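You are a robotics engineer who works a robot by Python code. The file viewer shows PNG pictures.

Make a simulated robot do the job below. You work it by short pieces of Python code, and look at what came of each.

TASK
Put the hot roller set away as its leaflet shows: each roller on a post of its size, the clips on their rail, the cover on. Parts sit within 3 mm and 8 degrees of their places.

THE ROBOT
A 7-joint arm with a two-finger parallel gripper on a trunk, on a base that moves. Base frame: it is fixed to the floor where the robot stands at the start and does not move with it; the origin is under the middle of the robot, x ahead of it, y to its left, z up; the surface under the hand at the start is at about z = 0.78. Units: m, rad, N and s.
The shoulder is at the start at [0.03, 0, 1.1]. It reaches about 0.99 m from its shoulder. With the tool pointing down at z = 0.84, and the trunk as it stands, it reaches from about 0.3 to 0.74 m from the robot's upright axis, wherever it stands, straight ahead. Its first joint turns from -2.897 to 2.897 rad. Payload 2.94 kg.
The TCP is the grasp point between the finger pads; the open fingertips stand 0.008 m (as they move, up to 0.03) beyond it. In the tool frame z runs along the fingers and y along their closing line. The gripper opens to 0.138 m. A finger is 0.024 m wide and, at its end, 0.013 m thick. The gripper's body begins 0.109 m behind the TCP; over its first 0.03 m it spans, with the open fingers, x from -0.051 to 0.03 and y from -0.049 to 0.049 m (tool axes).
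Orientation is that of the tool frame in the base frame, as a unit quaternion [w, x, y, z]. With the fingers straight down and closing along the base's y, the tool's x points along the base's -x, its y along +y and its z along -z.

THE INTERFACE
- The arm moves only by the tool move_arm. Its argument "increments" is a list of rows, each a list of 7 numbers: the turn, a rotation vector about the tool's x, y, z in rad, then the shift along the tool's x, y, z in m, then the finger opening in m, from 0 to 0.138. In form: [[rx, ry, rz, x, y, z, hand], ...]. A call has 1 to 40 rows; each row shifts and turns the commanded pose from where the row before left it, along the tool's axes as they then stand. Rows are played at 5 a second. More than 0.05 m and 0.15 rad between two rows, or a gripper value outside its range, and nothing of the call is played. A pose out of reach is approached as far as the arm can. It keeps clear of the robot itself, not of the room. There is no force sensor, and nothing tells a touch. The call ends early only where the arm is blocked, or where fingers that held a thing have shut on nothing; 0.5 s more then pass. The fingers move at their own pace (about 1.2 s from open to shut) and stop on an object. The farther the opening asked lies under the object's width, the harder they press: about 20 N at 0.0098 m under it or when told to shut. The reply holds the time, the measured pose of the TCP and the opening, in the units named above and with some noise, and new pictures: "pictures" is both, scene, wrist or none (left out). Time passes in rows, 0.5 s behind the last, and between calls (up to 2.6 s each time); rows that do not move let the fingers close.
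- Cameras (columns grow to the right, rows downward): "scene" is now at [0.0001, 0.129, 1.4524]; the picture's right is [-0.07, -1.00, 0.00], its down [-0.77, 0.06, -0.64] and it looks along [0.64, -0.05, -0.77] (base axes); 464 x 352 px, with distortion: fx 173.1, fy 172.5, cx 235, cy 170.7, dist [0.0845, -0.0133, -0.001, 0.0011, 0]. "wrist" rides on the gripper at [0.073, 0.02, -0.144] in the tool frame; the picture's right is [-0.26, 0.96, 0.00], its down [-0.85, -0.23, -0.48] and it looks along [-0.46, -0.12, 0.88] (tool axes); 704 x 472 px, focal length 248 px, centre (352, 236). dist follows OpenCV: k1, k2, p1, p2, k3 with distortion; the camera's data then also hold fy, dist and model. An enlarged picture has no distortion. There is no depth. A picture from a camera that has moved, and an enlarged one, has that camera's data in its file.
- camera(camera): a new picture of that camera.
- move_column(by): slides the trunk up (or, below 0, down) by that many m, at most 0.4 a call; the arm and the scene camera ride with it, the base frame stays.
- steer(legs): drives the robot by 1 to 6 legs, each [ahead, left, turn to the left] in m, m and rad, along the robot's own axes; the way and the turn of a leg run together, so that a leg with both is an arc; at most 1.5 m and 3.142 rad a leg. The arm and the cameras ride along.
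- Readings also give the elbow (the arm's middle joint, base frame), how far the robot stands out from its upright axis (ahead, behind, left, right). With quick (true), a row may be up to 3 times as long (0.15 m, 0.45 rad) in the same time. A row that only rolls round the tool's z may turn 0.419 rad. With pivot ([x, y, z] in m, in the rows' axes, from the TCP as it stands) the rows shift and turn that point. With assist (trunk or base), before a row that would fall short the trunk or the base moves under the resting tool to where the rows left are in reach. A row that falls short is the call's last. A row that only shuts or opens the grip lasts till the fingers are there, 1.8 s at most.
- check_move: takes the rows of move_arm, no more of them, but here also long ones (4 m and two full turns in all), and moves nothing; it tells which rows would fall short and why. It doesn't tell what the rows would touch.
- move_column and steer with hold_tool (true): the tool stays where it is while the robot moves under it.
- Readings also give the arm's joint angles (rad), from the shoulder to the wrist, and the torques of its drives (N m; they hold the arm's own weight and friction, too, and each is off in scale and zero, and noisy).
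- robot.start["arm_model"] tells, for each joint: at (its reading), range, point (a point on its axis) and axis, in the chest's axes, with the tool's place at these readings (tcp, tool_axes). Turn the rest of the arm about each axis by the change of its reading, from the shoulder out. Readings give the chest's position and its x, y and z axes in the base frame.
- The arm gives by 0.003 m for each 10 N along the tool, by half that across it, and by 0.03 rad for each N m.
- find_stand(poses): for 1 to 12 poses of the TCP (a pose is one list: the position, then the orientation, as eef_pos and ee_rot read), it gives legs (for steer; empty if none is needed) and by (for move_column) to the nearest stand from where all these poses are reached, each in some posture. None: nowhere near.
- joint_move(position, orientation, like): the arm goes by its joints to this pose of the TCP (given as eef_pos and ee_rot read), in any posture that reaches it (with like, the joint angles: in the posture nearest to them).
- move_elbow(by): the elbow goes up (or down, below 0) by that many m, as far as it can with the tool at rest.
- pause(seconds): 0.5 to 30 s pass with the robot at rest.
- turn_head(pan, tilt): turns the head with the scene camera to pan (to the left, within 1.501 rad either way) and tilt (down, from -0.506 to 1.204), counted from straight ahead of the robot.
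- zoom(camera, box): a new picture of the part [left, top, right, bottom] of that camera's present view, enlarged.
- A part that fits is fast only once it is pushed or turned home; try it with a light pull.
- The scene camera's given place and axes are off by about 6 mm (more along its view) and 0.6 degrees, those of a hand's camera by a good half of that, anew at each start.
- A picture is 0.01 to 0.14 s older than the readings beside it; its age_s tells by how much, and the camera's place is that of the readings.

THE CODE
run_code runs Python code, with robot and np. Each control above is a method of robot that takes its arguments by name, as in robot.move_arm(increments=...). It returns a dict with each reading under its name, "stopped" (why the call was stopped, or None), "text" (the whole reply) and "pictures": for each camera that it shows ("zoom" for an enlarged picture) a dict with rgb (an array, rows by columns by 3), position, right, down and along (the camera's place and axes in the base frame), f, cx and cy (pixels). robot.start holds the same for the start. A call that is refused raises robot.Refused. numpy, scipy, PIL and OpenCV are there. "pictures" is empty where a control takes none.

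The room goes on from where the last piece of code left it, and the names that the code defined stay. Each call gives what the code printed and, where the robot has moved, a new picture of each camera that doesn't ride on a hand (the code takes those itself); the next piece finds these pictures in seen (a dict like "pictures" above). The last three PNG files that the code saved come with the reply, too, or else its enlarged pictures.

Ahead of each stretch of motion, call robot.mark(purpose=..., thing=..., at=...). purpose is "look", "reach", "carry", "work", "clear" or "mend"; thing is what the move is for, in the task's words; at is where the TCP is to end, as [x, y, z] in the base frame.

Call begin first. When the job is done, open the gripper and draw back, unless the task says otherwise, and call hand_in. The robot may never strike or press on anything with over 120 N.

Request:
begin()

```text
The code runs in /workdir/runs/start0.
time_s: 0.0
eef_pos: [0.3209, -0.267, 1.0892]
ee_rot: [-0.001, 0.0, 1.0, 0.0]
finger_gap: 0.1381
joint angles: [0.574, 0.065, -0.176, 1.883, 0.012, 1.196, -0.754]
joint torques: [-0.41, -7.96, -0.57, -8.5, 0.0, 0.06, 0.0]
elbow: [0.0728, -0.0353, 1.4571]
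trunk travel left (down, up): [-0.321, 0.133]
robot x, y, heading: [-0.0032, -0.0011, -0.001]
stands out: [0.372, 0.283, 0.283, 0.36]
chest position: [0.0007, 0.0003, 1.1001]
chest axes: [[1.0, 0.0, 0.0], [0.0, 1.0, 0.0], [0.0, 0.0, 1.0]]
head pan, tilt: [-0.075, 0.88]
at 0 s; pictures: scene
```

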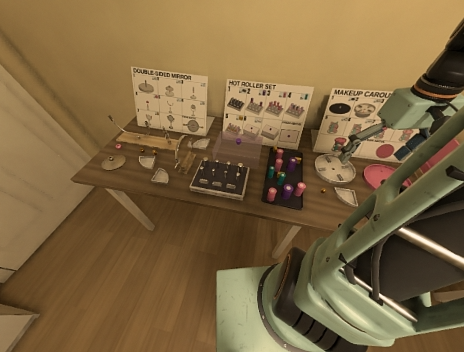

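```python
from PIL import Image
import cv2, json
def save(p,name,scale=1):
    im=Image.fromarray(p['rgb'] if isinstance(p,dict) else p)
    if scale!=1: im=im.resize((int(im.width*scale),int(im.height*scale)),Image.LANCZOS)
    im.save(name)
print({k:(v if k!='pictures' else None) for k,v in robot.start.items()})
z1=robot.zoom(camera='scene',box=[220,72,320,152])
print(z1['text'])
z2=robot.zoom(camera='scene',box=[180,120,320,220])
for i,z in enumerate([z1,z2]):
    p=z['pictures']['zoom']; print({k:(v if k!='rgb' else v.shape) for k,v in p.items()}); save(p,f'z{i}.png')
```

```text
{'stopped': None, 'text': 'time_s: 0.0\neef_pos: [0.3209, -0.267, 1.0892]\nee_rot: [-0.001, 0.0, 1.0, 0.0]\nfinger_gap: 0.1381\njoint angles: [0.574, 0.065, -0.176, 1.883, 0.012, 1.196, -0.754]\njoint torques: [-0.41, -7.96, -0.57, -8.5, 0.0, 0.06, 0.0]\nelbow: [0.0728, -0.0353, 1.4571]\ntrunk travel left (down, up): [-0.321, 0.133]\nrobot x, y, heading: [-0.0032, -0.0011, -0.001]\nstands out: [0.372, 0.283, 0.283, 0.36]\nchest position: [0.0007, 0.0003, 1.1001]\nchest axes: [[1.0, 0.0, 0.0], [0.0, 1.0, 0.0], [0.0, 0.0, 1.0]]\nhead pan, tilt: [-0.075, 0.88]', 'time_s': 0.0, 'eef_pos': [0.3209, -0.267, 1.0892], 'ee_rot': [-0.001, 0.0, 1.0, 0.0], 'finger_gap': 0.1381, 'joint angles': [0.574, 0.065, -0.176, 1.883, 0.012, 1.196, -0.754], 'joint torques': [-0.41, -7.96, -0.57, -8.5, 0.0, 0.06, 0.0], 'elbow': [0.0728, -0.0353, 1.4571], 'trunk travel left (down, up)': [-0.321, 0.133], 'robot x, y, heading': [-0.0032, -0.0011, -0.001], 'stands out': [0.372, 0.283, 0.283, 0.36], 'chest position': [0.0007, 0.0003, 1.1001], 'chest axes': [[1.0, 0.0, 0.0], [0.0, 1.0, 0.0], [0.0, 0.0, 1.0]], 'head pan, tilt': [-0.075, 0.88], 'pictures': None, 'arm_model': {'at': [0.57421, 0.06388, -0.17558, 1.88251, 0.01204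, 1.19607, -0.75381], 'range': [[-2.86234, 2.86234], [-1.46608, 2.05949], [-2.56563, 2.56563], [0.03491, 2.56563], [-2.86234, 2.86234], [-2.00713, 2.00713], [-3.00197, 3.00197]], 'point': [[0.03, 0.0, -0.14], [0.03, 0.0, 0.0], [0.0358, -0.0038, 0.1078], [0.0743, -0.0358, 0.3571], [0.1597, -0.1154, 0.3479], [0.3212, -0.267, 0.2609], [0.3212, -0.267, 0.1909]], 'axis': [[0.0, 0.0, -1.0], [0.5432, 0.8396, 0.0], [0.0537, -0.0347, 0.998], [0.6812, 0.732, -0.0112], [0.6785, -0.637, -0.366], [0.6845, 0.729, 0.0001], [0.0001, 0.0001, -1.0]], 'slides': [False, False, False, False, False, False, False], 'tcp': [0.3212, -0.267, -0.0111], 'tool_axes': [[-1.0, 0.0001, -0.0001], [0.0001, 1.0, 0.0001], [0.0001, 0.0001, -1.0]]}}
4.54 times; it has an f, cx and cy of its own
{'position': array([1.0000e-04, 1.2900e-01, 1.4524e+00]), 'right': array([-0.0745, -0.9972,  0.    ]), 'down': array([-0.7683,  0.0574, -0.6375]), 'along': array([ 0.6357, -0.0475, -0.7705]), 'f': 785.6, 'cx': 77.1, 'cy': 437.6, 'age_s': 0.032, 'rgb': (354, 464, 3)}
{'position': array([1.0000e-04, 1.2900e-01, 1.4524e+00]), 'right': array([-0.0745, -0.9972,  0.    ]), 'down': array([-0.7683,  0.0574, -0.6375]), 'along': array([ 0.6357, -0.0475, -0.7705]), 'f': 582.6, 'cx': 183.7, 'cy': 179.4, 'age_s': 0.032, 'rgb': (354, 464, 3)}
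at 0 s; pictures: z0.png, z1.png
```

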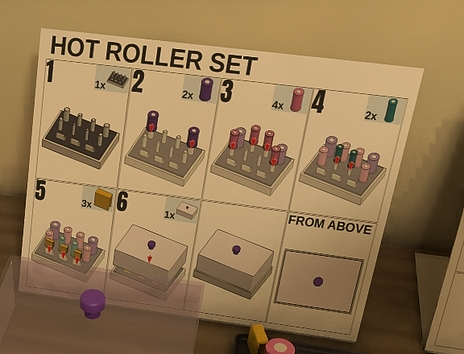

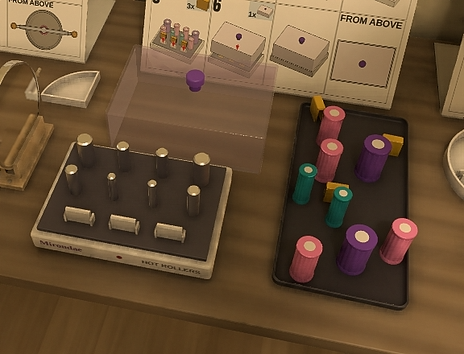

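```python
def zoom(box,name,cam='scene',scale=2):
    z=robot.zoom(camera=cam,box=box); p=z['pictures']['zoom']; save(p,name,scale); return p
a=zoom([224,82,268,115],'z0.png')
b=zoom([264,86,312,122],'z1.png')
c=zoom([222,108,270,144],'z2.png')
```

```text
at 0 s; pictures: z0.png, z1.png, z2.png
```

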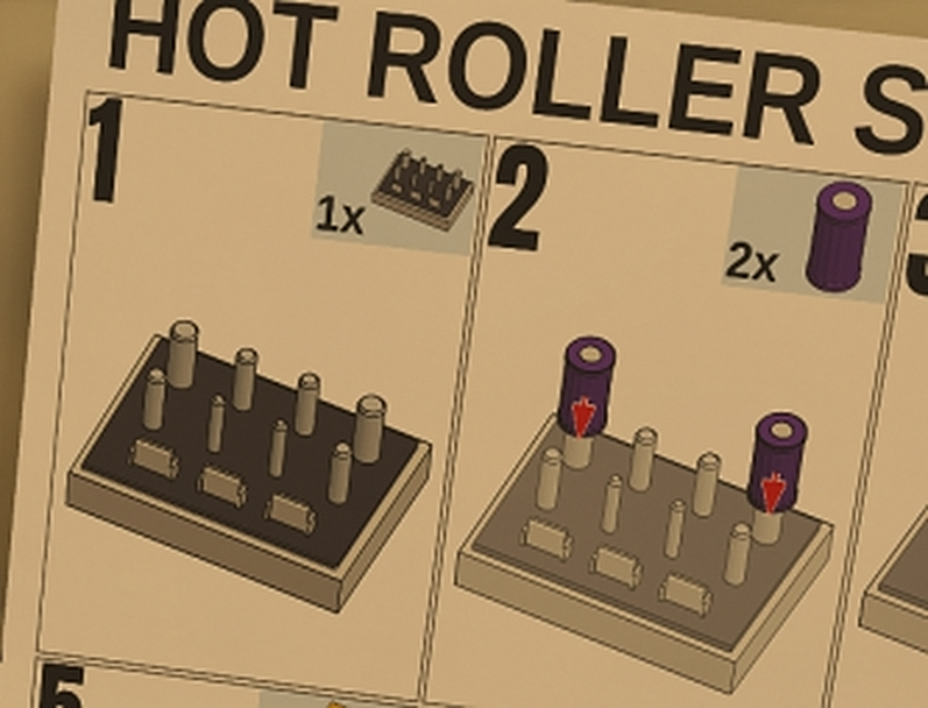

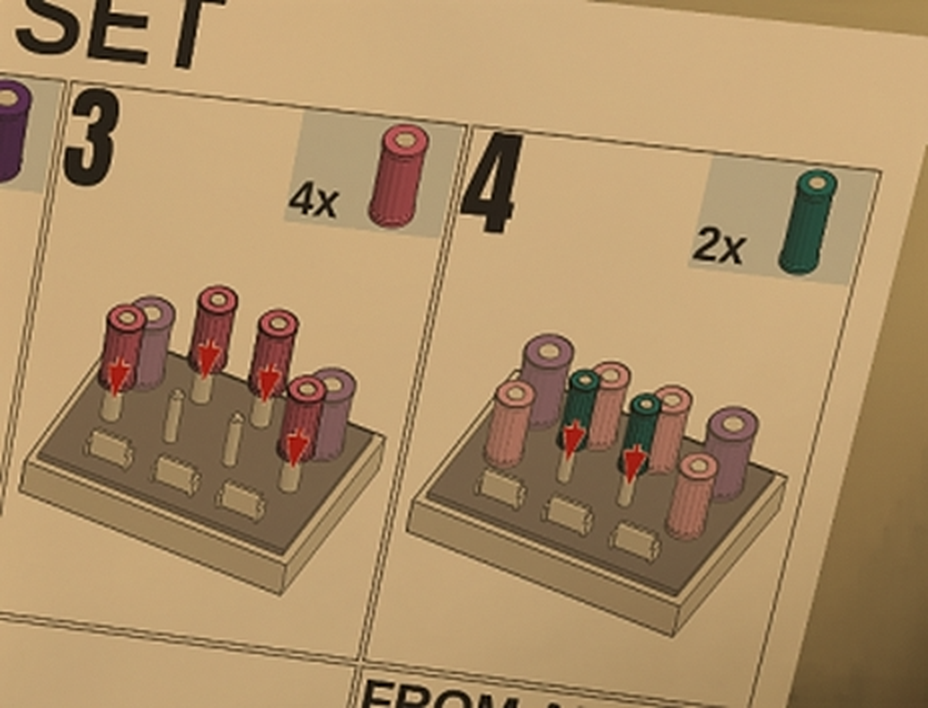

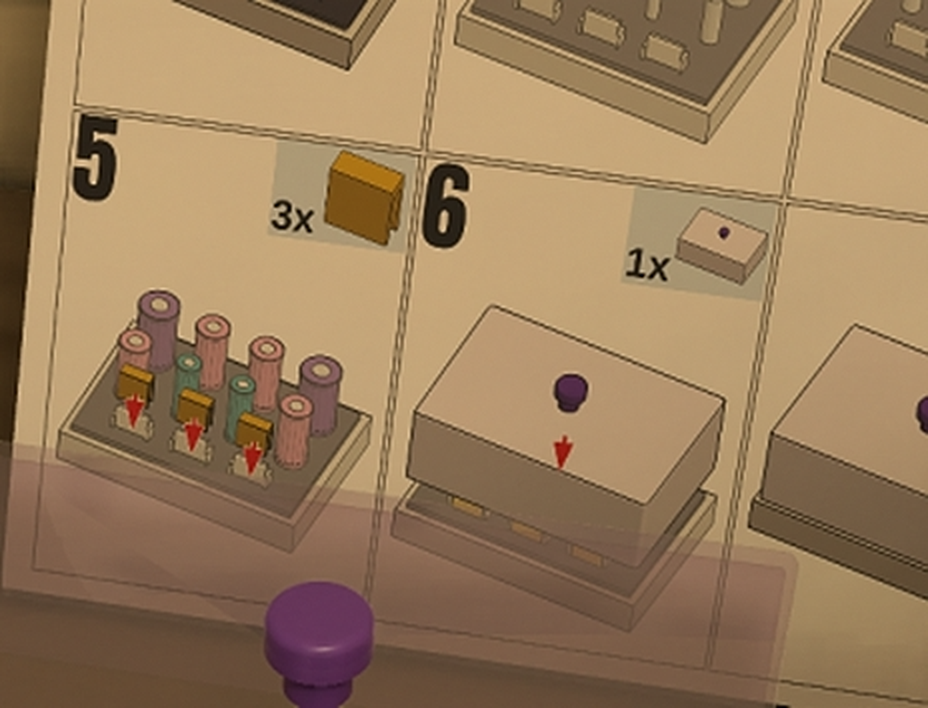

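```python
Zb=zoom([184,152,256,206],'z0.png',scale=2.5)
Zt=zoom([245,143,325,213],'z1.png',scale=2.5)
Zc=zoom([202,124,274,178],'z2.png',scale=2.5)
for p in (Zb,Zt,Zc): print({k:(v if k!='rgb' else v.shape) for k,v in p.items()})
```

```text
{'position': array([1.0000e-04, 1.2900e-01, 1.4524e+00]), 'right': array([-0.0745, -0.9972,  0.    ]), 'down': array([-0.7683,  0.0574, -0.6375]), 'along': array([ 0.6357, -0.0475, -0.7705]), 'f': 1120.6, 'cx': 328.0, 'cy': 123.4, 'age_s': 0.032, 'rgb': (354, 464, 3)}
{'position': array([1.0000e-04, 1.2900e-01, 1.4524e+00]), 'right': array([-0.0745, -0.9972,  0.    ]), 'down': array([-0.7683,  0.0574, -0.6375]), 'along': array([ 0.6357, -0.0475, -0.7705]), 'f': 877.1, 'cx': -16.4, 'cy': 140.4, 'age_s': 0.032, 'rgb': (354, 464, 3)}
{'position': array([1.0000e-04, 1.2900e-01, 1.4524e+00]), 'right': array([-0.0745, -0.9972,  0.    ]), 'down': array([-0.7683,  0.0574, -0.6375]), 'along': array([ 0.6357, -0.0475, -0.7705]), 'f': 1120.6, 'cx': 212.9, 'cy': 303.9, 'age_s': 0.032, 'rgb': (354, 464, 3)}
at 0 s; pictures: z0.png, z1.png, z2.png
```

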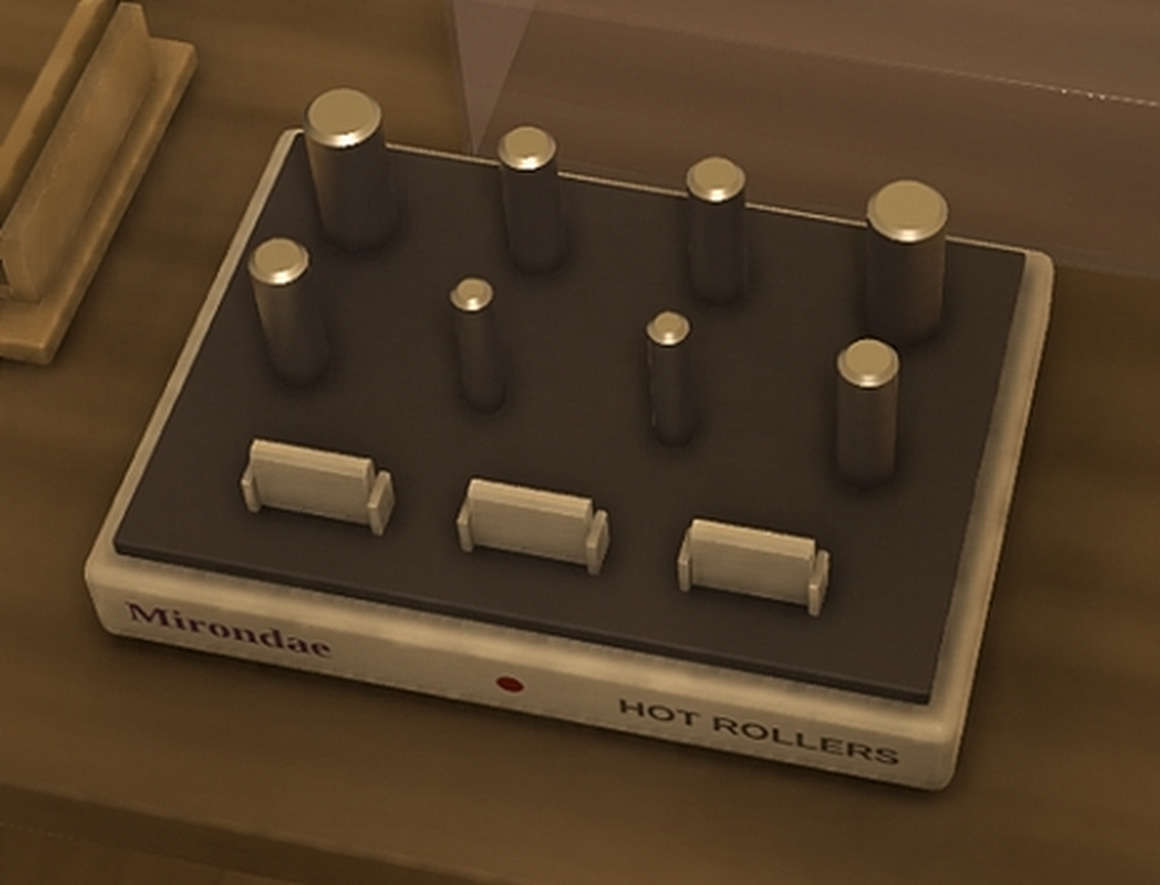

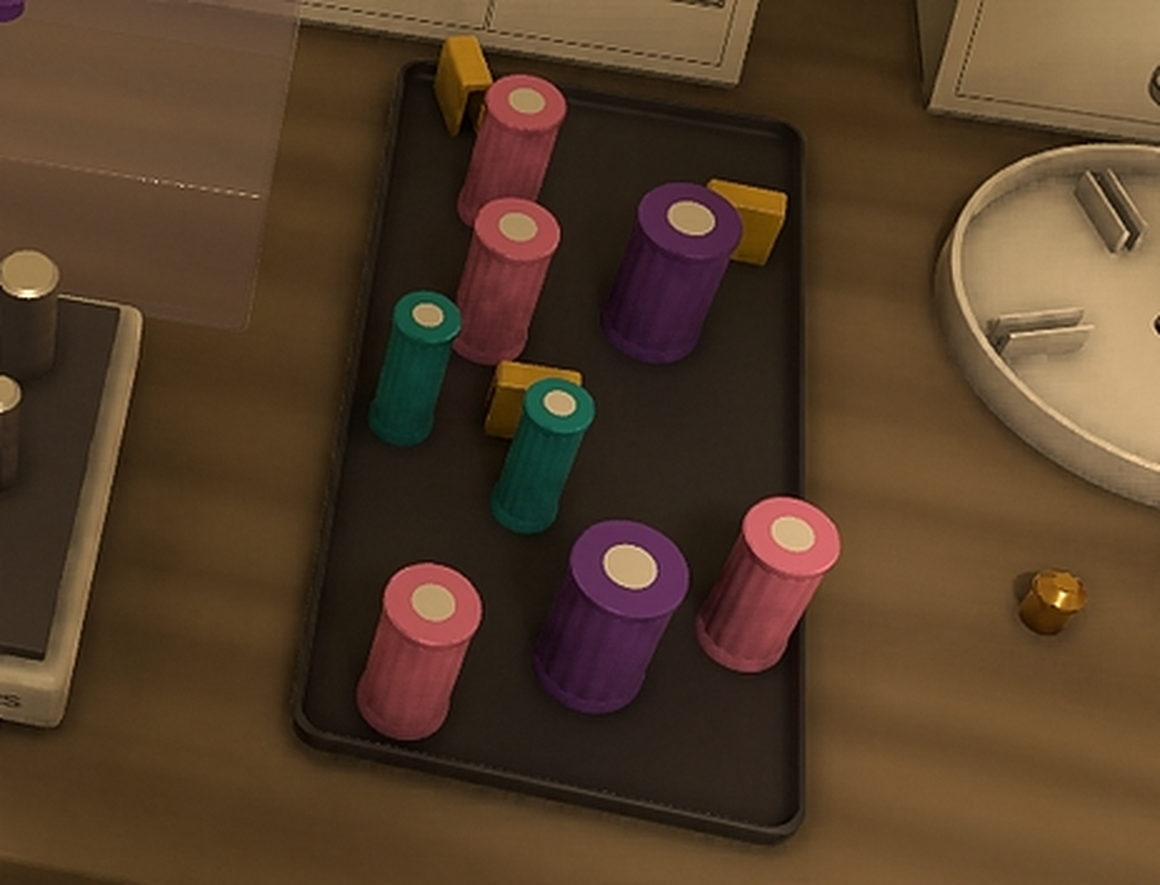

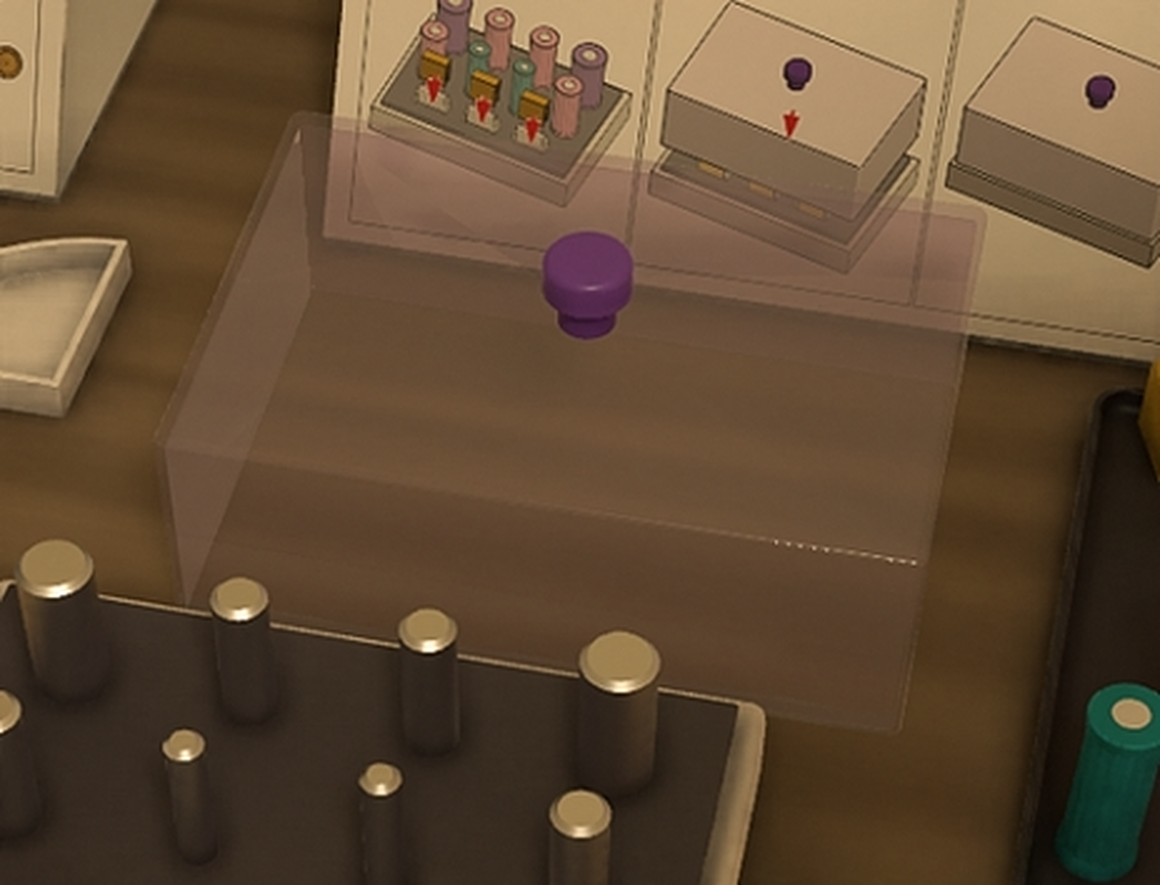

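```python
np.set_printoptions(precision=4,suppress=True,linewidth=150)
def ray(p,u,v,s=1):
    # u,v in pixel coords of picture scaled by s
    u=(u+0.5)/s-0.5; v=(v+0.5)/s-0.5
    d=np.array(p['along'])+np.array(p['right'])*(u-p['cx'])/p['f']+np.array(p['down'])*(v-p['cy'])/p['f']
    return np.array(p['position']),d/np.linalg.norm(d)
def onz(p,u,v,z,s=1):
    o,d=ray(p,u,v,s); return o+d*(z-o[2])/d[2]
def proj(p,X,s=1):
    d=np.array(X)-np.array(p['position']); 
    zc=d@np.array(p['along'])
    u=p['cx']+p['f']*(d@np.array(p['right']))/zc; v=p['cy']+p['f']*(d@np.array(p['down']))/zc
    return np.stack([(u+0.5)*s-0.5,(v+0.5)*s-0.5],-1)
def vert(p,ub,vb,ut,vt,zb,s=1):
    B=onz(p,ub,vb,zb,s); o,d=ray(p,ut,vt,s)
    t=((B-o)[:2]@d[:2])/(d[:2]@d[:2]); return B,o+d*t
print('base bottom corners',onz(Zb,105,632,0.78,2.5),onz(Zb,948,790,0.78,2.5))
print(vert(Zb,948,790,955,735,0.78,2.5))
print('pink',vert(Zt,405,698,433,603,0.783,2.5))
print('purple',vert(Zt,590,665,630,567,0.783,2.5))
print('teal',vert(Zt,525,505,559,404,0.783,2.5))
print('cover',vert(Zc,900,731,925,565,0.78,2.5))
w=robot.camera(camera='wrist'); W=w['pictures']['wrist']; save(W,'w.png',1.5); print({k:(v if k!='rgb' else v.shape) for k,v in W.items()}); print(w['text'])
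```

```text
base bottom corners [0.4512 0.2994 0.78  ] [0.3826 0.0656 0.78  ]
(array([0.3826, 0.0656, 0.78  ]), array([0.3824, 0.0648, 0.809 ]))
pink (array([ 0.3837, -0.0561,  0.783 ]), array([ 0.3838, -0.0559,  0.8435]))
purple (array([ 0.3921, -0.1242,  0.783 ]), array([ 0.3923, -0.1239,  0.8446]))
teal (array([ 0.4623, -0.1178,  0.783 ]), array([ 0.4624, -0.1177,  0.844 ]))
cover (array([ 0.5583, -0.0284,  0.78  ]), array([ 0.5583, -0.0281,  0.8554]))
{'position': array([ 0.2509, -0.2459,  1.2342]), 'right': array([0.2614, 0.9652, 0.0006]), 'down': array([ 0.8489, -0.2302,  0.4757]), 'along': array([ 0.4593, -0.1239, -0.8796]), 'f': 248.0, 'cx': 352.0, 'cy': 236.0, 'age_s': 0.031, 'rgb': (472, 704, 3)}
taken
at 0 s; pictures: w.png
```

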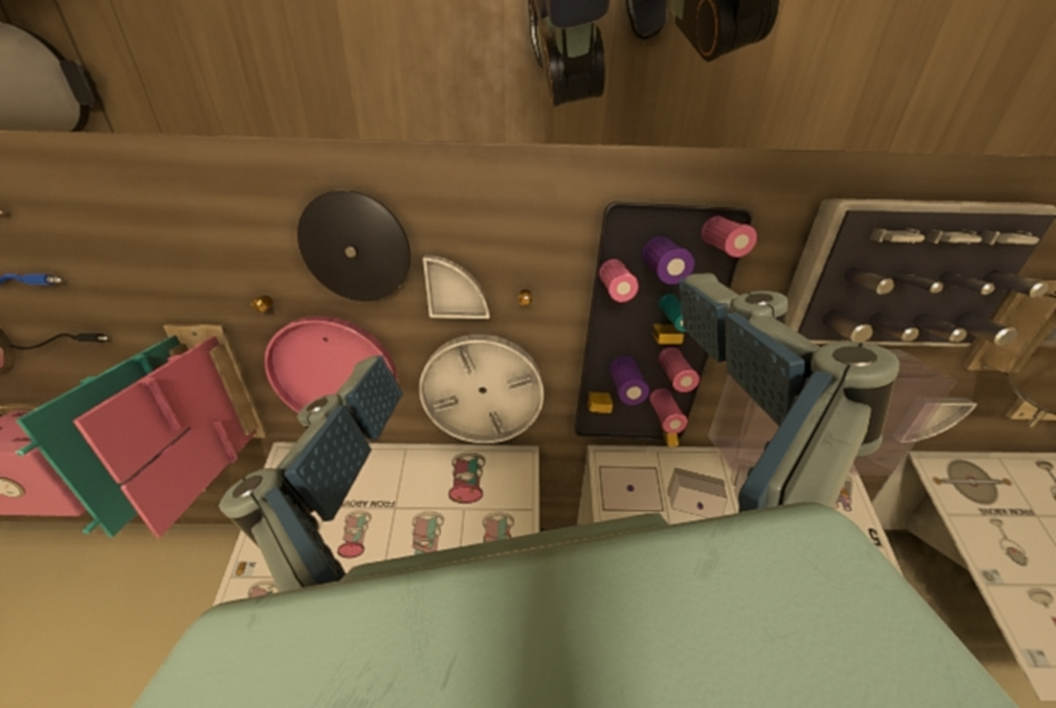

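```python
W0t=zoom([370,125,520,305],'z0.png',cam='wrist',scale=1.5)
W0b=zoom([520,120,704,245],'z1.png',cam='wrist',scale=1.5)
for p in (W0t,W0b): print({k:(v if k!='rgb' else v.shape) for k,v in p.items()})
r=robot.camera(camera='wrist'); print(r.keys())
```

```text
{'position': array([ 0.2509, -0.2459,  1.2342]), 'right': array([0.2614, 0.9652, 0.0006]), 'down': array([ 0.8489, -0.2302,  0.4757]), 'along': array([ 0.4593, -0.1239, -0.8796]), 'f': 650.2, 'cx': 108.1, 'cy': 291.1, 'age_s': 0.031, 'rgb': (472, 704, 3)}
{'position': array([ 0.2509, -0.2459,  1.2342]), 'right': array([0.2614, 0.9652, 0.0006]), 'down': array([ 0.8489, -0.2302,  0.4757]), 'along': array([ 0.4593, -0.1239, -0.8796]), 'f': 936.3, 'cx': -625.2, 'cy': 438.0, 'age_s': 0.031, 'rgb': (472, 704, 3)}
dict_keys(['stopped', 'text', 'taken', 'pictures'])
at 0 s; pictures: z0.png, z1.png
```

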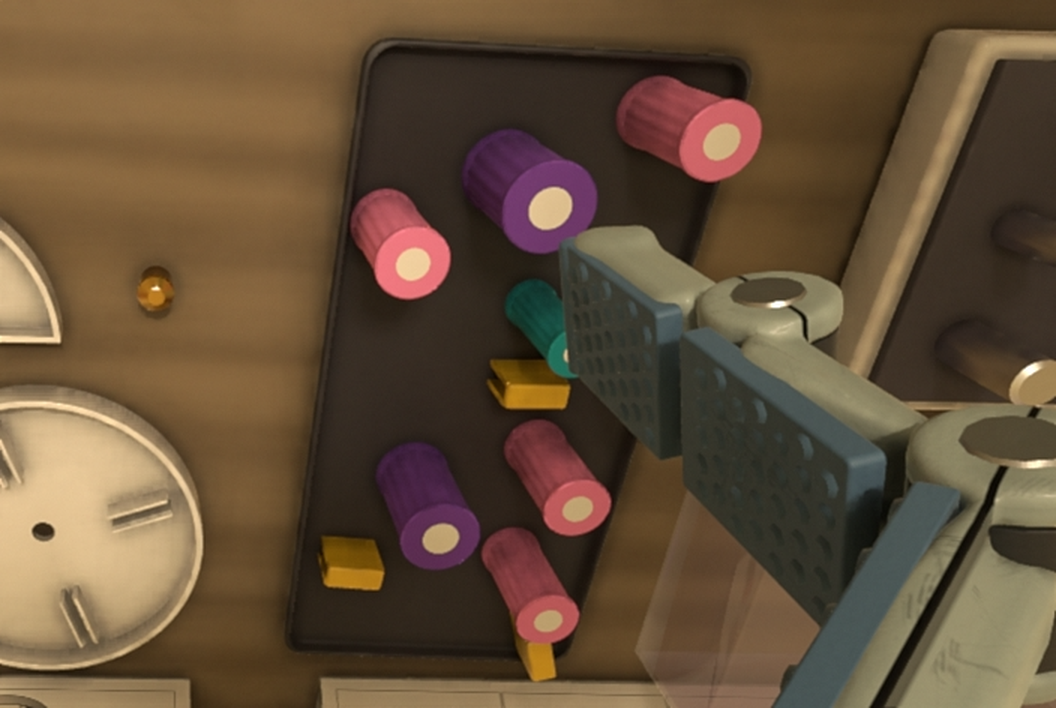

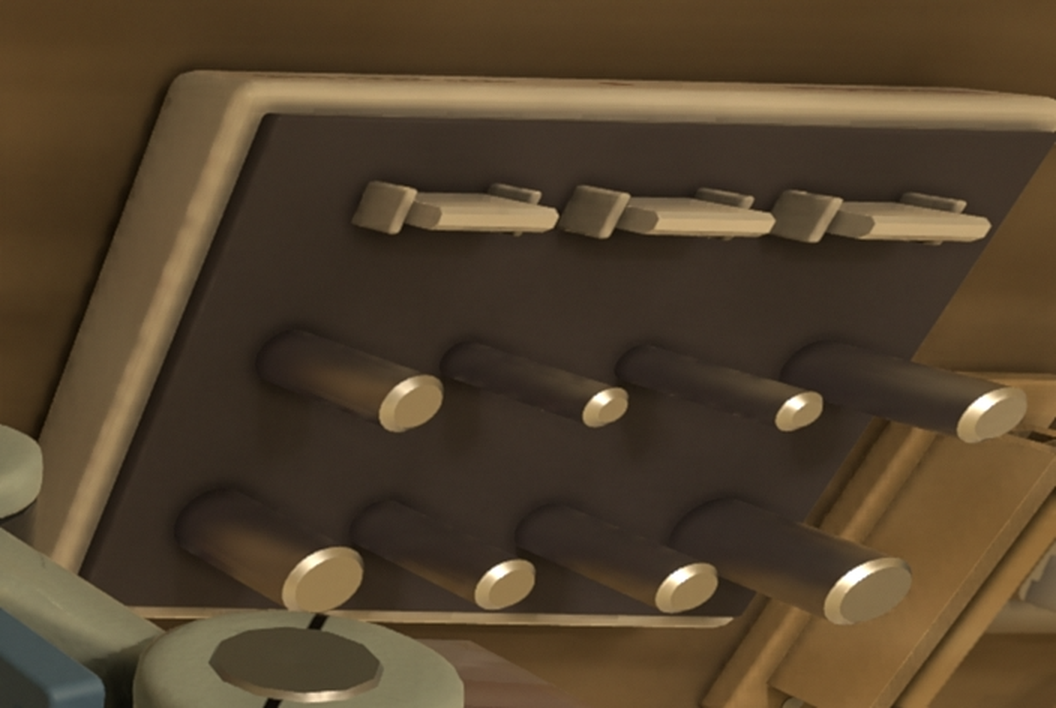

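```python
def tri(rays):
    A=np.zeros((3,3));b=np.zeros(3)
    for o,d in rays:
        M=np.eye(3)-np.outer(d,d);A+=M;b+=M@o
    X=np.linalg.solve(A,b)
    return X,[float(np.linalg.norm(np.cross(X-o,d))) for o,d in rays]
sp=dict(B1=(344,111),B2=(527,144),B3=(716,175),B4=(908,206),F1=(279,257),F2=(472,291),F3=(668,325),F4=(869,359))
wp=dict(B4=(326,580),B3=(507,585),B2=(690,589),B1=(871,592),F4=(414,404),F3=(608,407),F2=(802,411),F1=(996,415))
P={}
for k in sp:
    X,e=tri([ray(Zb,*sp[k],2.5),ray(W0b,*wp[k],1.5)]);P[k]=X;print(k,X,np.round(e,4))
sr=dict(PkA=(433,603),PuA=(630,567),PkB=(793,534),TeA=(559,404),TeB=(427,315),PkC=(517,228),PuB=(690,218),PkD=(526,101))
wr=dict(PkA=(721,142),PuA=(550,208),PkB=(413,264),PkC=(577,509),PuB=(440,538),PkD=(547,621))
for k in wr:
    X,e=tri([ray(Zt,*sr[k],2.5),ray(W0t,*wr[k],1.5)]);P[k]=X;print(k,X,np.round(e,4))
for k in ('TeA','TeB'): print(k,onz(Zt,*sr[k],0.845,2.5))
print('deck FR',tri([ray(Zb,930,693,2.5),ray(W0b,275,115,1.5)]))
for a,b in [('B1','B2'),('B2','B3'),('B3','B4'),('F1','F2'),('F2','F3'),('F3','F4'),('B1','F1'),('B4','F4')]:
    d=P[a]-P[b];print(a,b,np.linalg.norm(d),np.degrees(np.arctan2(d[1],d[0])))
def width(p,X,px,s): return px/s/p['f']*((np.array(X)-p['position'])@p['along'])
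print('posts',width(Zb,P['B4'],81,2.5),width(Zb,P['B3'],59,2.5),width(Zb,P['F3'],43,2.5))
print('rollers',width(Zt,P['PuA'],118,2.5),width(Zt,P['PkA'],98,2.5),width(Zt,[.462,-.118,.844],71,2.5))
```

```text
B1 [0.5681 0.2246 0.8615] [0.0032 0.0032]
B2 [0.552  0.1719 0.8615] [0.0025 0.0025]
B3 [0.5355 0.1184 0.8623] [0.0023 0.0023]
B4 [0.5185 0.0653 0.8639] [0.0022 0.0022]
F1 [0.5157 0.2411 0.8601] [0.0024 0.0024]
F2 [0.4994 0.1875 0.8607] [0.002 0.002]
F3 [0.4832 0.1342 0.8614] [0.0016 0.0016]
F4 [0.467  0.0808 0.8627] [0.0011 0.0011]
PkA [ 0.3848 -0.0558  0.8433] [0.0007 0.0007]
PuA [ 0.3926 -0.1233  0.8457] [0.001 0.001]
PkB [ 0.4003 -0.1803  0.848 ] [0.0012 0.0012]
PkC [ 0.5431 -0.1218  0.8465] [0.0011 0.0011]
PuB [ 0.5408 -0.1867  0.8492] [0.0012 0.0012]
PkD [ 0.6079 -0.1408  0.8473] [0.0022 0.0022]
TeA [ 0.4617 -0.1173  0.845 ]
TeB [ 0.5059 -0.0796  0.845 ]
deck FR (array([0.3927, 0.0704, 0.8134]), [0.00034721100039043155, 0.00034721100039040016])
B1 B2 0.05507778258575971 73.07464229327536
B2 B3 0.055971309004608304 72.86579774791882
B3 B4 0.055801449249107 72.23773941128152
F1 F2 0.055989170844596356 73.07501285809641
F2 F3 0.055676163266082865 73.07420198016119
F3 F4 0.05582998862383288 73.05725908118747
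B1 F1 0.05489439179064972 -17.4561849079981
B4 F4 0.05388669239922122 -16.766851807441252
posts 0.02272698614910046 0.016754869990506176 0.011699827889798247
rollers 0.03923041465842849 0.032295645181399844 0.02506603654315357
at 0 s; pictures: none, as the robot has not moved
```

```python
Zg=zoom([330,70,464,190],'z0.png',scale=2.5)
a=zoom([430,205,485,242],'z1.png',cam='wrist',scale=1.3)
b=zoom([193,174,241,196],'z2.png',scale=2.5)
```

```text
at 0 s; pictures: z0.png, z1.png, z2.png
```

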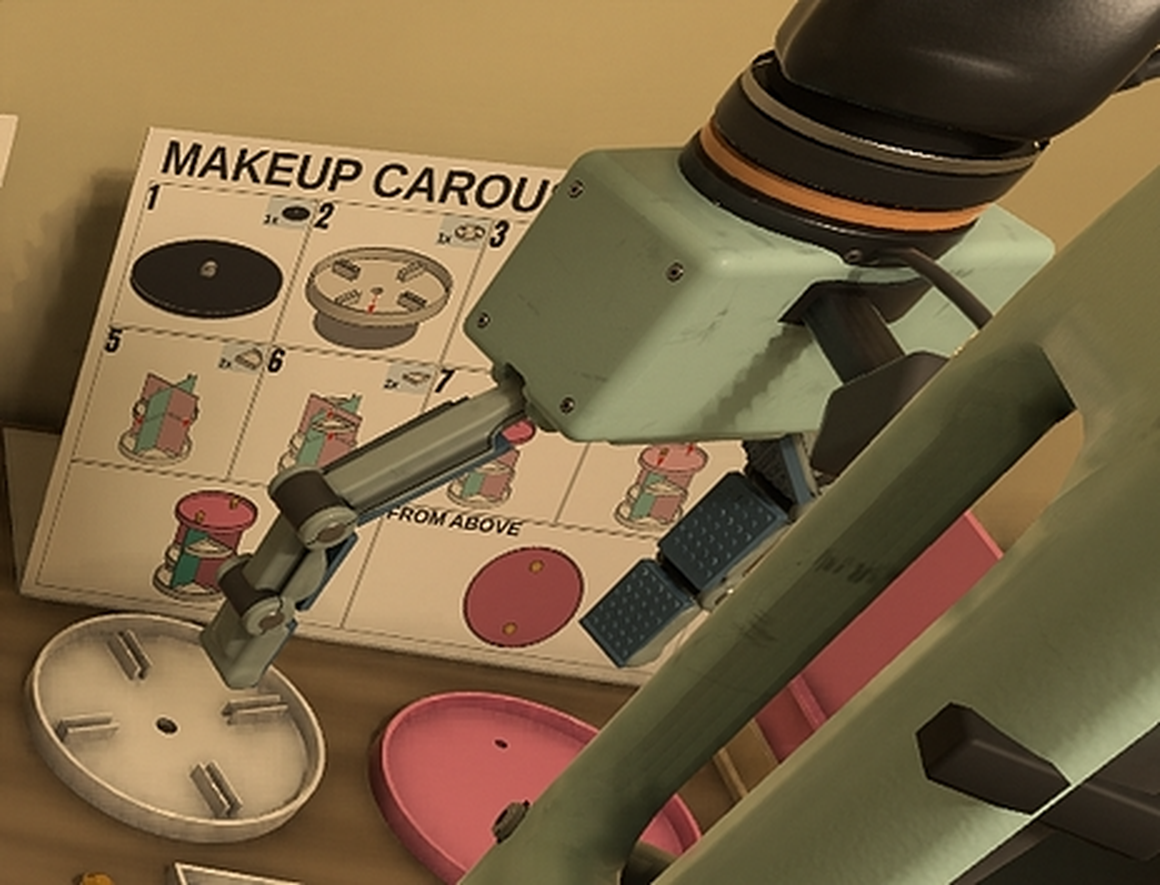

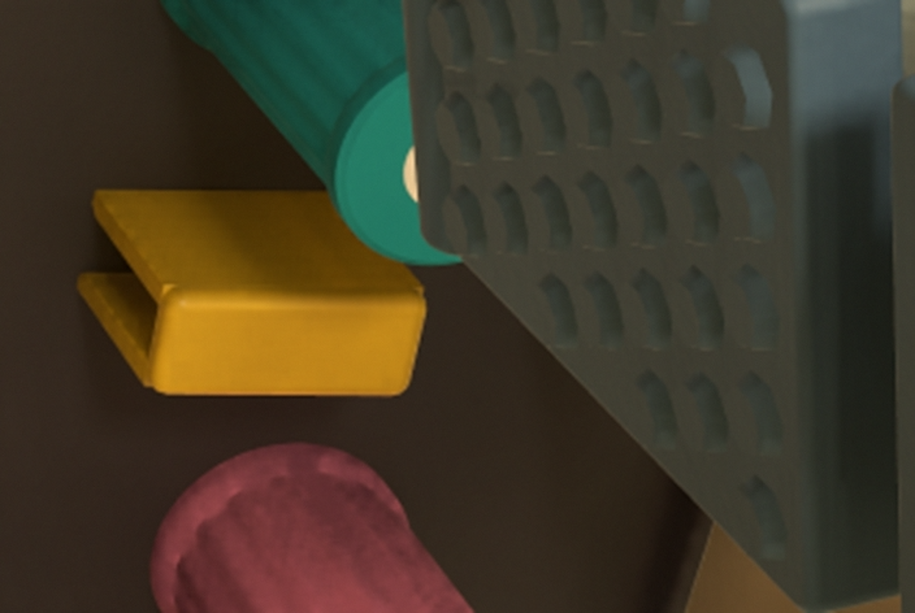

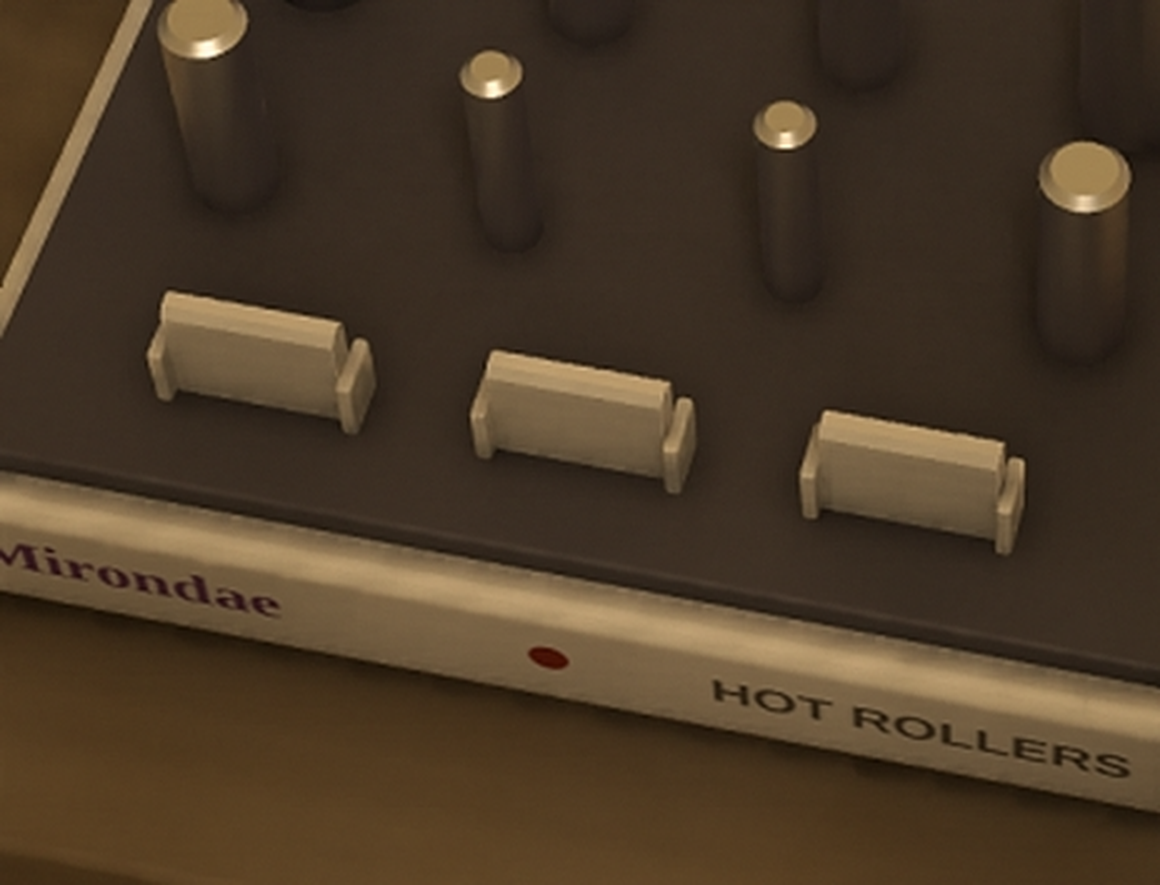

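```python
from scipy.spatial.transform import Rotation as Rot
from scipy.optimize import least_squares
from scipy.ndimage import map_coordinates
import time
def q2R(q): return Rot.from_quat([q[1],q[2],q[3],q[0]]).as_matrix()
def camR(p):
    M=np.stack([p['right'],p['down'],p['along']],1); U,_,Vt=np.linalg.svd(M); return U@Vt
SK=np.array([[173.1,0,235],[0,172.5,170.7],[0,0,1.]]); SD=np.array([0.0845,-0.0133,-0.001,0.0011,0])
def projfull(cam,p,X):
    X=np.atleast_2d(X)
    if cam=='wrist': return proj(p,X)
    Xc=(X-p['position'])@camR(p)
    return cv2.projectPoints(Xc.reshape(-1,1,3),np.zeros(3),np.zeros(3),SK,SD)[0].reshape(-1,2)
def zoomat(cam,full,X,rad):
    X=np.array(X,float)
    uv=projfull(cam,full,X)[0]; H,Wd=full['rgb'].shape[:2]
    dep=(X-full['position'])@full['along']
    if dep<0.02 or not(3<uv[0]<Wd-3 and 3<uv[1]<H-3): return None
    pts=projfull(cam,full,X+rad*np.vstack([np.eye(3),-np.eye(3)]))
    h=max(np.abs(pts-uv).max()*1.15,H/12); w=h*Wd/H
    w=min(w,Wd/2);h=min(h,H/2)
    cu=np.clip(uv[0],w,Wd-w);cv=np.clip(uv[1],h,H-h)
    return robot.zoom(camera=cam,box=[float(cu-w),float(cv-h),float(cu+w),float(cv+h)])['pictures']['zoom']
def samp(p,X):
    uv=proj(p,X.reshape(-1,3)); im=p['rgb'].astype(np.float32)
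    return np.stack([map_coordinates(im[...,c],[uv[:,1],uv[:,0]],order=1,mode='constant') for c in range(3)],-1).reshape(X.shape[:-1]+(3,))
def rect(p,C,half,n=200,ax=None):
    g=np.linspace(-half,half,n); A,B=np.meshgrid(g,g)
    e1,e2=(np.array([0,-1.,0]),np.array([-1.,0,0])) if ax is None else ax
    return np.clip(samp(p,np.array(C)+A[...,None]*e1+B[...,None]*e2),0,255).astype(np.uint8)
def ransac_circle(pts,r0,tol,rt=0.25):
    rng=np.random.default_rng(0);best=None
    def fit(q):
        A=np.c_[2*q,np.ones(len(q))];s=np.linalg.lstsq(A,(q**2).sum(1),rcond=None)[0];return s[:2],np.sqrt(max(s[2]+s[:2]@s[:2],0))
    for i in range(200):
        c,r=fit(pts[rng.choice(len(pts),3,replace=False)])
        if abs(r-r0)>rt*r0: continue
        inl=np.abs(np.linalg.norm(pts-c,axis=1)-r)<tol
        if best is None or inl.sum()>best.sum(): best=inl
    if best is None: return None
    for i in range(3):
        c,r=fit(pts[best]);best=np.abs(np.linalg.norm(pts-c,axis=1)-r)<tol
        if best.sum()<5: return None
    return c,r,best
def find_disk(p,C,r0,kind,search=0.008):
    # coarse: bright uniform disk
    half=r0+search+0.002;n=161;res=2*half/(n-1)
    im=rect(p,C,half,n).astype(np.float32)
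    rr=max(2,int(r0*0.85/res));k=np.zeros((2*rr+1,2*rr+1),np.float32);cv2.circle(k,(rr,rr),rr,1,-1);k/=k.sum()
    g=im[...,1];m=cv2.filter2D(g,-1,k);sd=np.sqrt(np.maximum(cv2.filter2D(g*g,-1,k)-m*m,0))
    sc=m-3*sd;yy,xx=np.mgrid[:n,:n];sc[np.hypot(yy-80,xx-80)*res>search]=-1e9
    i,j=np.unravel_index(sc.argmax(),sc.shape)
    c=np.array(C)+np.array([-(i-80)*res,-(j-80)*res,0])
    th=np.linspace(0,2*np.pi,90,endpoint=False);dirs=np.c_[np.cos(th),np.sin(th),0*th]
    for it in range(2):
        rs=np.linspace(0,r0*1.6,130)
        S=samp(p,c+dirs[:,None,:]*rs[None,:,None]);col=np.median(S[:,:35].reshape(-1,3),0)
        D=np.linalg.norm(S-col,axis=2);pts=[]
        for a in range(len(th)):
            thr=14 if kind=='post' else max(20,0.5*np.median(D[a,105:125]))
            idx=np.nonzero((D[a,35:-2]>thr)&(D[a,37:]>thr))[0]
            if len(idx): pts.append(dirs[a,:2]*rs[idx[0]+35])
        if len(pts)<20: return None
        pts=np.array(pts);o=ransac_circle(pts,r0,0.00022)
        if o is None: return None
        pts=pts-o[0];c=c+np.r_[o[0],0]
    vis=rect(p,c,r0*1.9,150).copy();s=149/(2*r0*1.9)
    for q,ok in zip(pts,o[2]): cv2.circle(vis,(int(round(74.5-q[1]*s)),int(round(74.5-q[0]*s))),0,(0,255,0) if ok else (255,0,0),1)
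    return dict(c=c,r=o[1],q=o[2].sum()/90,vis=vis,col=col)
P['TeA']=np.array([0.4617,-0.1173,0.845]);P['TeB']=np.array([0.5059,-0.0796,0.845])
RD=dict(B1=.0088,B4=.0088,B2=.0058,B3=.0058,F1=.0058,F4=.0058,F2=.0035,F3=.0035)
for k in P:
    if k[:2]=='Pu':RD[k]=.0088
    if k[:2]=='Pk':RD[k]=.007
    if k[:2]=='Te':RD[k]=.0055
def montage(vs,name,cols=8):
    if not vs: return
    while len(vs)%cols: vs.append(np.zeros_like(vs[0]))
    Image.fromarray(np.vstack([np.hstack(vs[i:i+cols]) for i in range(0,len(vs),cols)])).save(name)
def measure(cam,keys,name,search=0.008,qmin=0.55):
    full=robot.camera(camera=cam)['pictures'][cam];obs={};vs=[]
    for k in keys:
        z=zoomat(cam,full,P[k],RD[k]+search+0.003)
        if z is None: continue
        o=find_disk(z,P[k],RD[k],'post' if k[0] in 'BF' else 'dot',search)
        if o is None: continue
        ok=o['q']>=qmin and o['col'][1]>90
        cv2.putText(o['vis'],f"{k} {o['r']*1000:.1f} {o['q']:.2f}",(2,12),0,0.42,(255,255,255) if ok else (255,0,0));vs.append(o['vis'])
        if ok:
            uv=proj(z,o['c']);obs[k]=np.array([(uv[0]-z['cx'])/z['f'],(uv[1]-z['cy'])/z['f']])
    montage(vs,name)
    return dict(cam=cam,pos=np.array(full['position']),R=camR(full),obs=obs,full=full)
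t=time.time()
V0s=measure('scene',list(P),'z0.png');V0w=measure('wrist',list(P),'z1.png');print(time.time()-t)
print(robot.check_move(increments=[[0,0,-0.8,-0.07,0.143,0.237,0.06]])['text'])
```

```text
20.018524408340454
every row is in reach
at 0 s; pictures: scene, z0.png, z1.png
```

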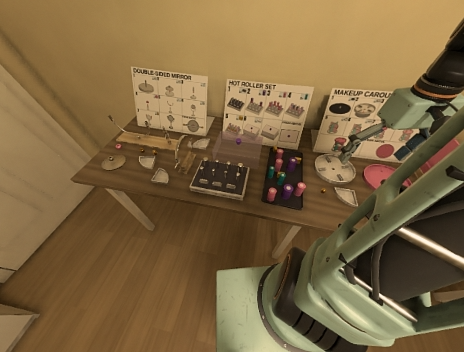

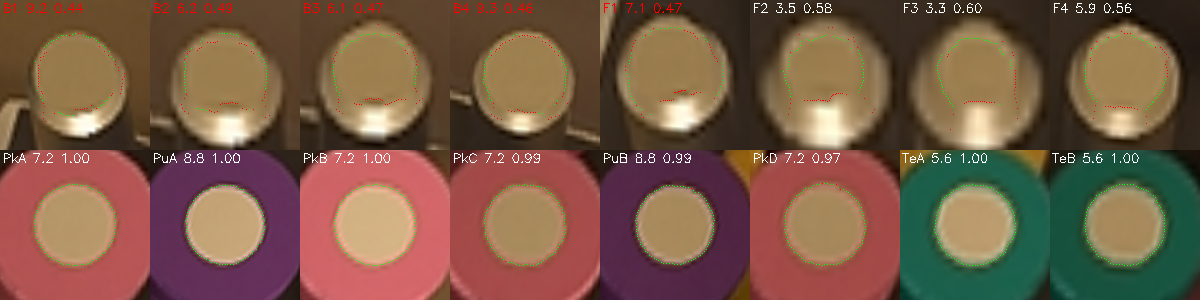

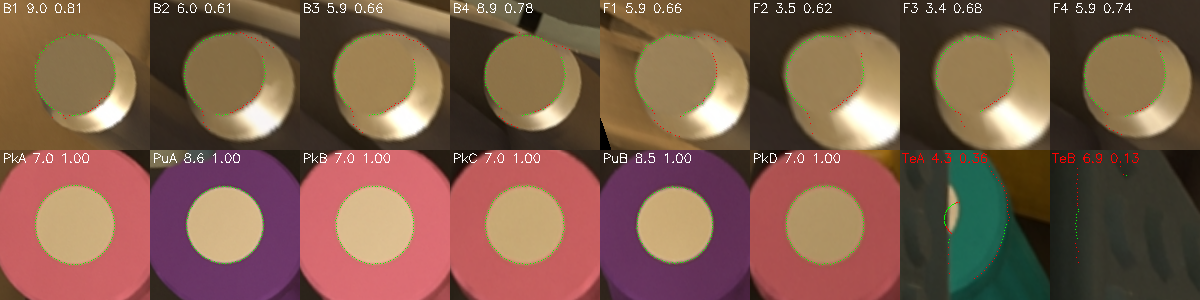

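```python
RAD=lambda k:{'Pu':.0197,'Pk':.016,'Te':.0125}[k[:2]]
def clearance(c,gap,psi,obst,th=0.016):
    a=np.radians(psi);ey=np.array([-np.sin(a),np.cos(a)]);ex=np.array([np.cos(a),np.sin(a)]);m=1
    for q,r in obst:
        d=np.array(q[:2])-c[:2];x=abs(d@ex);y=abs(d@ey)
        dx=max(x-0.012,0);dy=max(y-(gap/2+th),0)
        m=min(m,np.hypot(dx,dy)-r)
    return m
order=['PuA','PuB','PkA','PkB','PkC','PkD','TeA','TeB']
psis=list(range(-90,91,10));print('   ',np.array(psis))
for i,k in enumerate(order):
    ob=[(P[j],RAD(j)) for j in order[i+1:]]
    print(k,np.array([min(99,int(1000*clearance(P[k],2*RAD(k)+0.018,s,ob))) for s in psis]))
print('plc',np.array([int(1000*clearance(P['B3'],0.032+0.012,s,[(P['B4'],.0197),(P['B2'],.016),(P['F3'],.0125)])) for s in psis]))
R0=np.diag([-1.,1,-1])
def Rpsi(psi): return Rot.from_euler('z',psi,degrees=True).as_matrix()@R0
CMD=dict(p=np.array([0.3212,-0.267,1.0889]),R=R0.copy(),g=0.138)
LAST=dict(robot.start)
def plan(wps,vmax=0.036,wmax=0.13,acc=0.014,blend=0.025,vend=None):
    """wps: list of (pos, R or psi or None, gap or None[, speed]); corners rounded; gives list of poses"""
    pts=[(CMD['p'],CMD['R'],CMD['g'],vmax)]
    for w in wps:
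        Rr=pts[-1][1] if w[1] is None else (Rpsi(w[1]) if np.isscalar(w[1]) else w[1])
        pts.append((np.array(w[0],float),Rr,pts[-1][2] if w[2] is None else w[2],w[3] if len(w)>3 else vmax))
    X=np.array([np.r_[p,Rot.from_matrix(Rr@CMD['R'].T).as_rotvec(),g,v] for p,Rr,g,v in pts])
    L=np.linalg.norm(np.diff(X[:,:3],axis=0),axis=1)+1e-9;D=[];prev=X[0].copy()
    for i in range(1,len(X)):
        if i<len(X)-1:
            b=min(blend,0.45*L[i-1],0.45*L[i]);A=X[i]+(X[i-1]-X[i])*b/L[i-1];B=X[i]+(X[i+1]-X[i])*b/L[i]
        else: A=X[i]
        seg=np.linspace(prev,A,120);seg[:,7]=X[i,7];D.append(seg)
        if i<len(X)-1:
            t=np.linspace(0,1,40)[:,None];seg=(1-t)**2*A+2*t*(1-t)*X[i]+t*t*B;seg[:,7]=np.linspace(X[i,7],X[i+1,7],40);D.append(seg);prev=B
    D=np.vstack(D)
    ds=np.maximum(np.linalg.norm(np.diff(D[:,:3],axis=0),axis=1),np.linalg.norm(np.diff(D[:,3:6],axis=0),axis=1)*vmax/wmax)+1e-9
    v=D[:,7].copy();v[0]=min(v[0],0.003);v[-1]=min(v[-1],0.002)
    for i in range(1,len(v)): v[i]=min(v[i],np.sqrt(v[i-1]**2+2*acc*ds[i-1]))
    for i in range(len(v)-2,-1,-1): v[i]=min(v[i],np.sqrt(v[i+1]**2+2*acc*0.7*ds[i]))
    T=np.r_[0,np.cumsum(ds/((v[1:]+v[:-1])/2))];n=max(1,int(np.ceil(T[-1])))
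    ts=np.linspace(0,T[-1],n+1)[1:];Y=np.stack([np.interp(ts,T,D[:,j]) for j in range(7)],1)
    return [(y[:3],Rot.from_rotvec(y[3:6]).as_matrix()@CMD['R'],y[6]) for y in Y]
def torows(poses):
    p,R=CMD['p'],CMD['R'];rows=[]
    for p2,R2,g in poses:
        rows.append([*map(float,Rot.from_matrix(R.T@R2).as_rotvec()),*map(float,R.T@(p2-p)),float(np.clip(g,0,0.138))]);p,R=p2,R2
    return rows
LOG=[]
def play(poses,quiet=False):
    global LAST
    r=robot.move_arm(increments=torows(poses));LAST=r
    CMD.update(p=poses[-1][0].copy(),R=poses[-1][1].copy(),g=float(poses[-1][2]))
    e=np.array(r['eef_pos'])-CMD['p'];er=Rot.from_matrix(q2R(r['ee_rot'])@CMD['R'].T).as_rotvec()
    LOG.append((dict(CMD),r))
    if not quiet or r['stopped']: print('t',r['time_s'],'pos',r['eef_pos'],'err mm',np.round(e*1000,1),'rot err',np.round(er,3),'gap',r['finger_gap'],'stopped',r['stopped'],'tq',r['joint torques'])
    if r['stopped']: raise RuntimeError(r['text'])
    return r
def go(*wps,**kw): return play(plan(list(wps),**kw))
def grip(g,n=1): return play([(CMD['p'],CMD['R'],g)]*n)
def chk(pos,psi):
    return robot.check_move(increments=torows([(np.array(pos),Rpsi(psi),0.06)]))['text']
for pos,psi in [([.392,-.124,.852],-50),([.392,-.124,.852],50),([.568,.225,.96],-62),([.568,.225,.88],28),([.65,-.125,.825],-60),([.66,.06,1.0],-17)]: print(pos,psi,chk(pos,psi))
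```

```text
[-90 -80 -70 -60 -50 -40 -30 -20 -10   0  10  20  30  40  50  60  70  80  90]
PuA [11 11 10 12 17 14  7  0 -4 -3 -3 -4 -3  3 10 17 12 10 11]
PuB [24 20 19 20 20 12  6  2  3  4  2  3  8 15 23 29 33 30 24]
PkA [48 53 60 67 72 73 70 67 62 55 49 45 43 43 44 43 43 44 48]
PkB [42 37 33 32 34 34 32 33 36 41 47 54 60 63 63 60 55 48 42]
PkC [ 8 10 15 21 28 31 28 24 19 12  6  1  1  2  2  1  4 10  8]
PkD [65 69 74 81 87 92 94 92 86 79 73 68 65 63 64 65 64 63 65]
TeA [14  9  6  7  8  7  6  8 13 19 25 29 32 33 32 30 26 20 14]
TeB [99 99 99 99 99 99 99 99 99 99 99 99 99 99 99 99 99 99 99]
plc [ 2  4  9  6  0 -3 -3 -1 -2 -3 -1  3  9  7  3  2  4  3  2]
[0.392, -0.124, 0.852] -50 every row is in reach
[0.392, -0.124, 0.852] 50 every row is in reach
[0.568, 0.225, 0.96] -62 every row is in reach
[0.568, 0.225, 0.88] 28 every row is in reach
[0.65, -0.125, 0.825] -60 every row is in reach
[0.66, 0.06, 1.0] -17 every row is in reach
at 0 s; pictures: scene
```

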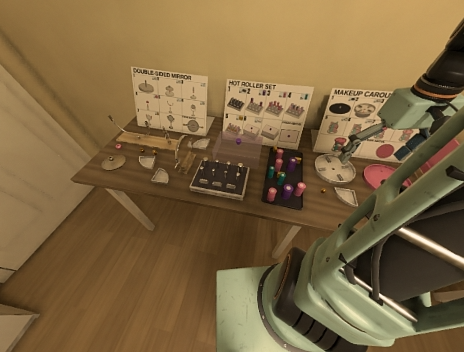

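```python
V0w['eef']=(np.array(robot.start['eef_pos']),q2R(robot.start['ee_rot']));V0w['cmd']=dict(CMD)
VIEWS=[V0w]
def look(keys,name='z1.png',search=0.008,qmin=0.55):
    v=measure('wrist',keys,name,search,qmin);v['eef']=(np.array(LAST['eef_pos']),q2R(LAST['ee_rot']));v['cmd']=dict(CMD);VIEWS.append(v);save(v['full'],'w.png',1.5)
    return v
robot.mark(purpose='reach',thing='large purple roller',at=[0.392,-0.124,0.852])
r=go(([0.385,-0.135,0.99],-44,0.066),([0.392,-0.124,0.925],-50,0.06),blend=0.05)
print(r['text'])
v=look(list(P))
for v in VIEWS:
    p,R=v['eef'];print(R.T@(v['pos']-p),Rot.from_matrix(R.T@v['R']).as_rotvec())
```

```text
t 2.6 pos [0.3938, -0.1237, 0.9254] err mm [1.8 0.3 0.4] rot err [-0.003  0.004  0.002] gap 0.0616 stopped None tq [-0.3, -9.54, -0.28, -5.77, 0.05, -0.04, -0.01]
time_s: 2.6
eef_pos: [0.3938, -0.1237, 0.9254]
ee_rot: [-0.001, 0.422, 0.907, -0.002]
finger_gap: 0.0616
joint angles: [0.279, 0.269, -0.052, 2.155, 0.017, 0.719, 0.529]
joint torques: [-0.3, -9.54, -0.28, -5.77, 0.05, -0.04, -0.01]
elbow: [0.1519, -0.0372, 1.4405]
joints allow a turn about the tool's z of: [3.491, -4.538]
trunk travel left (down, up): [-0.321, 0.133]
robot x, y, heading: [-0.0032, -0.0011, -0.001]
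stands out: [0.45, 0.283, 0.283, 0.283]
chest position: [0.0008, 0.0003, 1.1001]
chest axes: [[1.0, 0.0, -0.0001], [0.0, 1.0, 0.0], [0.0001, 0.0, 1.0]]
head pan, tilt: [-0.075, 0.88]
[ 0.0703  0.0211 -0.1449] [-0.3496 -0.4548  1.7928]
[ 0.0733  0.0193 -0.1441] [-0.3505 -0.4526  1.7927]
at 3 s; pictures: scene, z1.png, w.png
```

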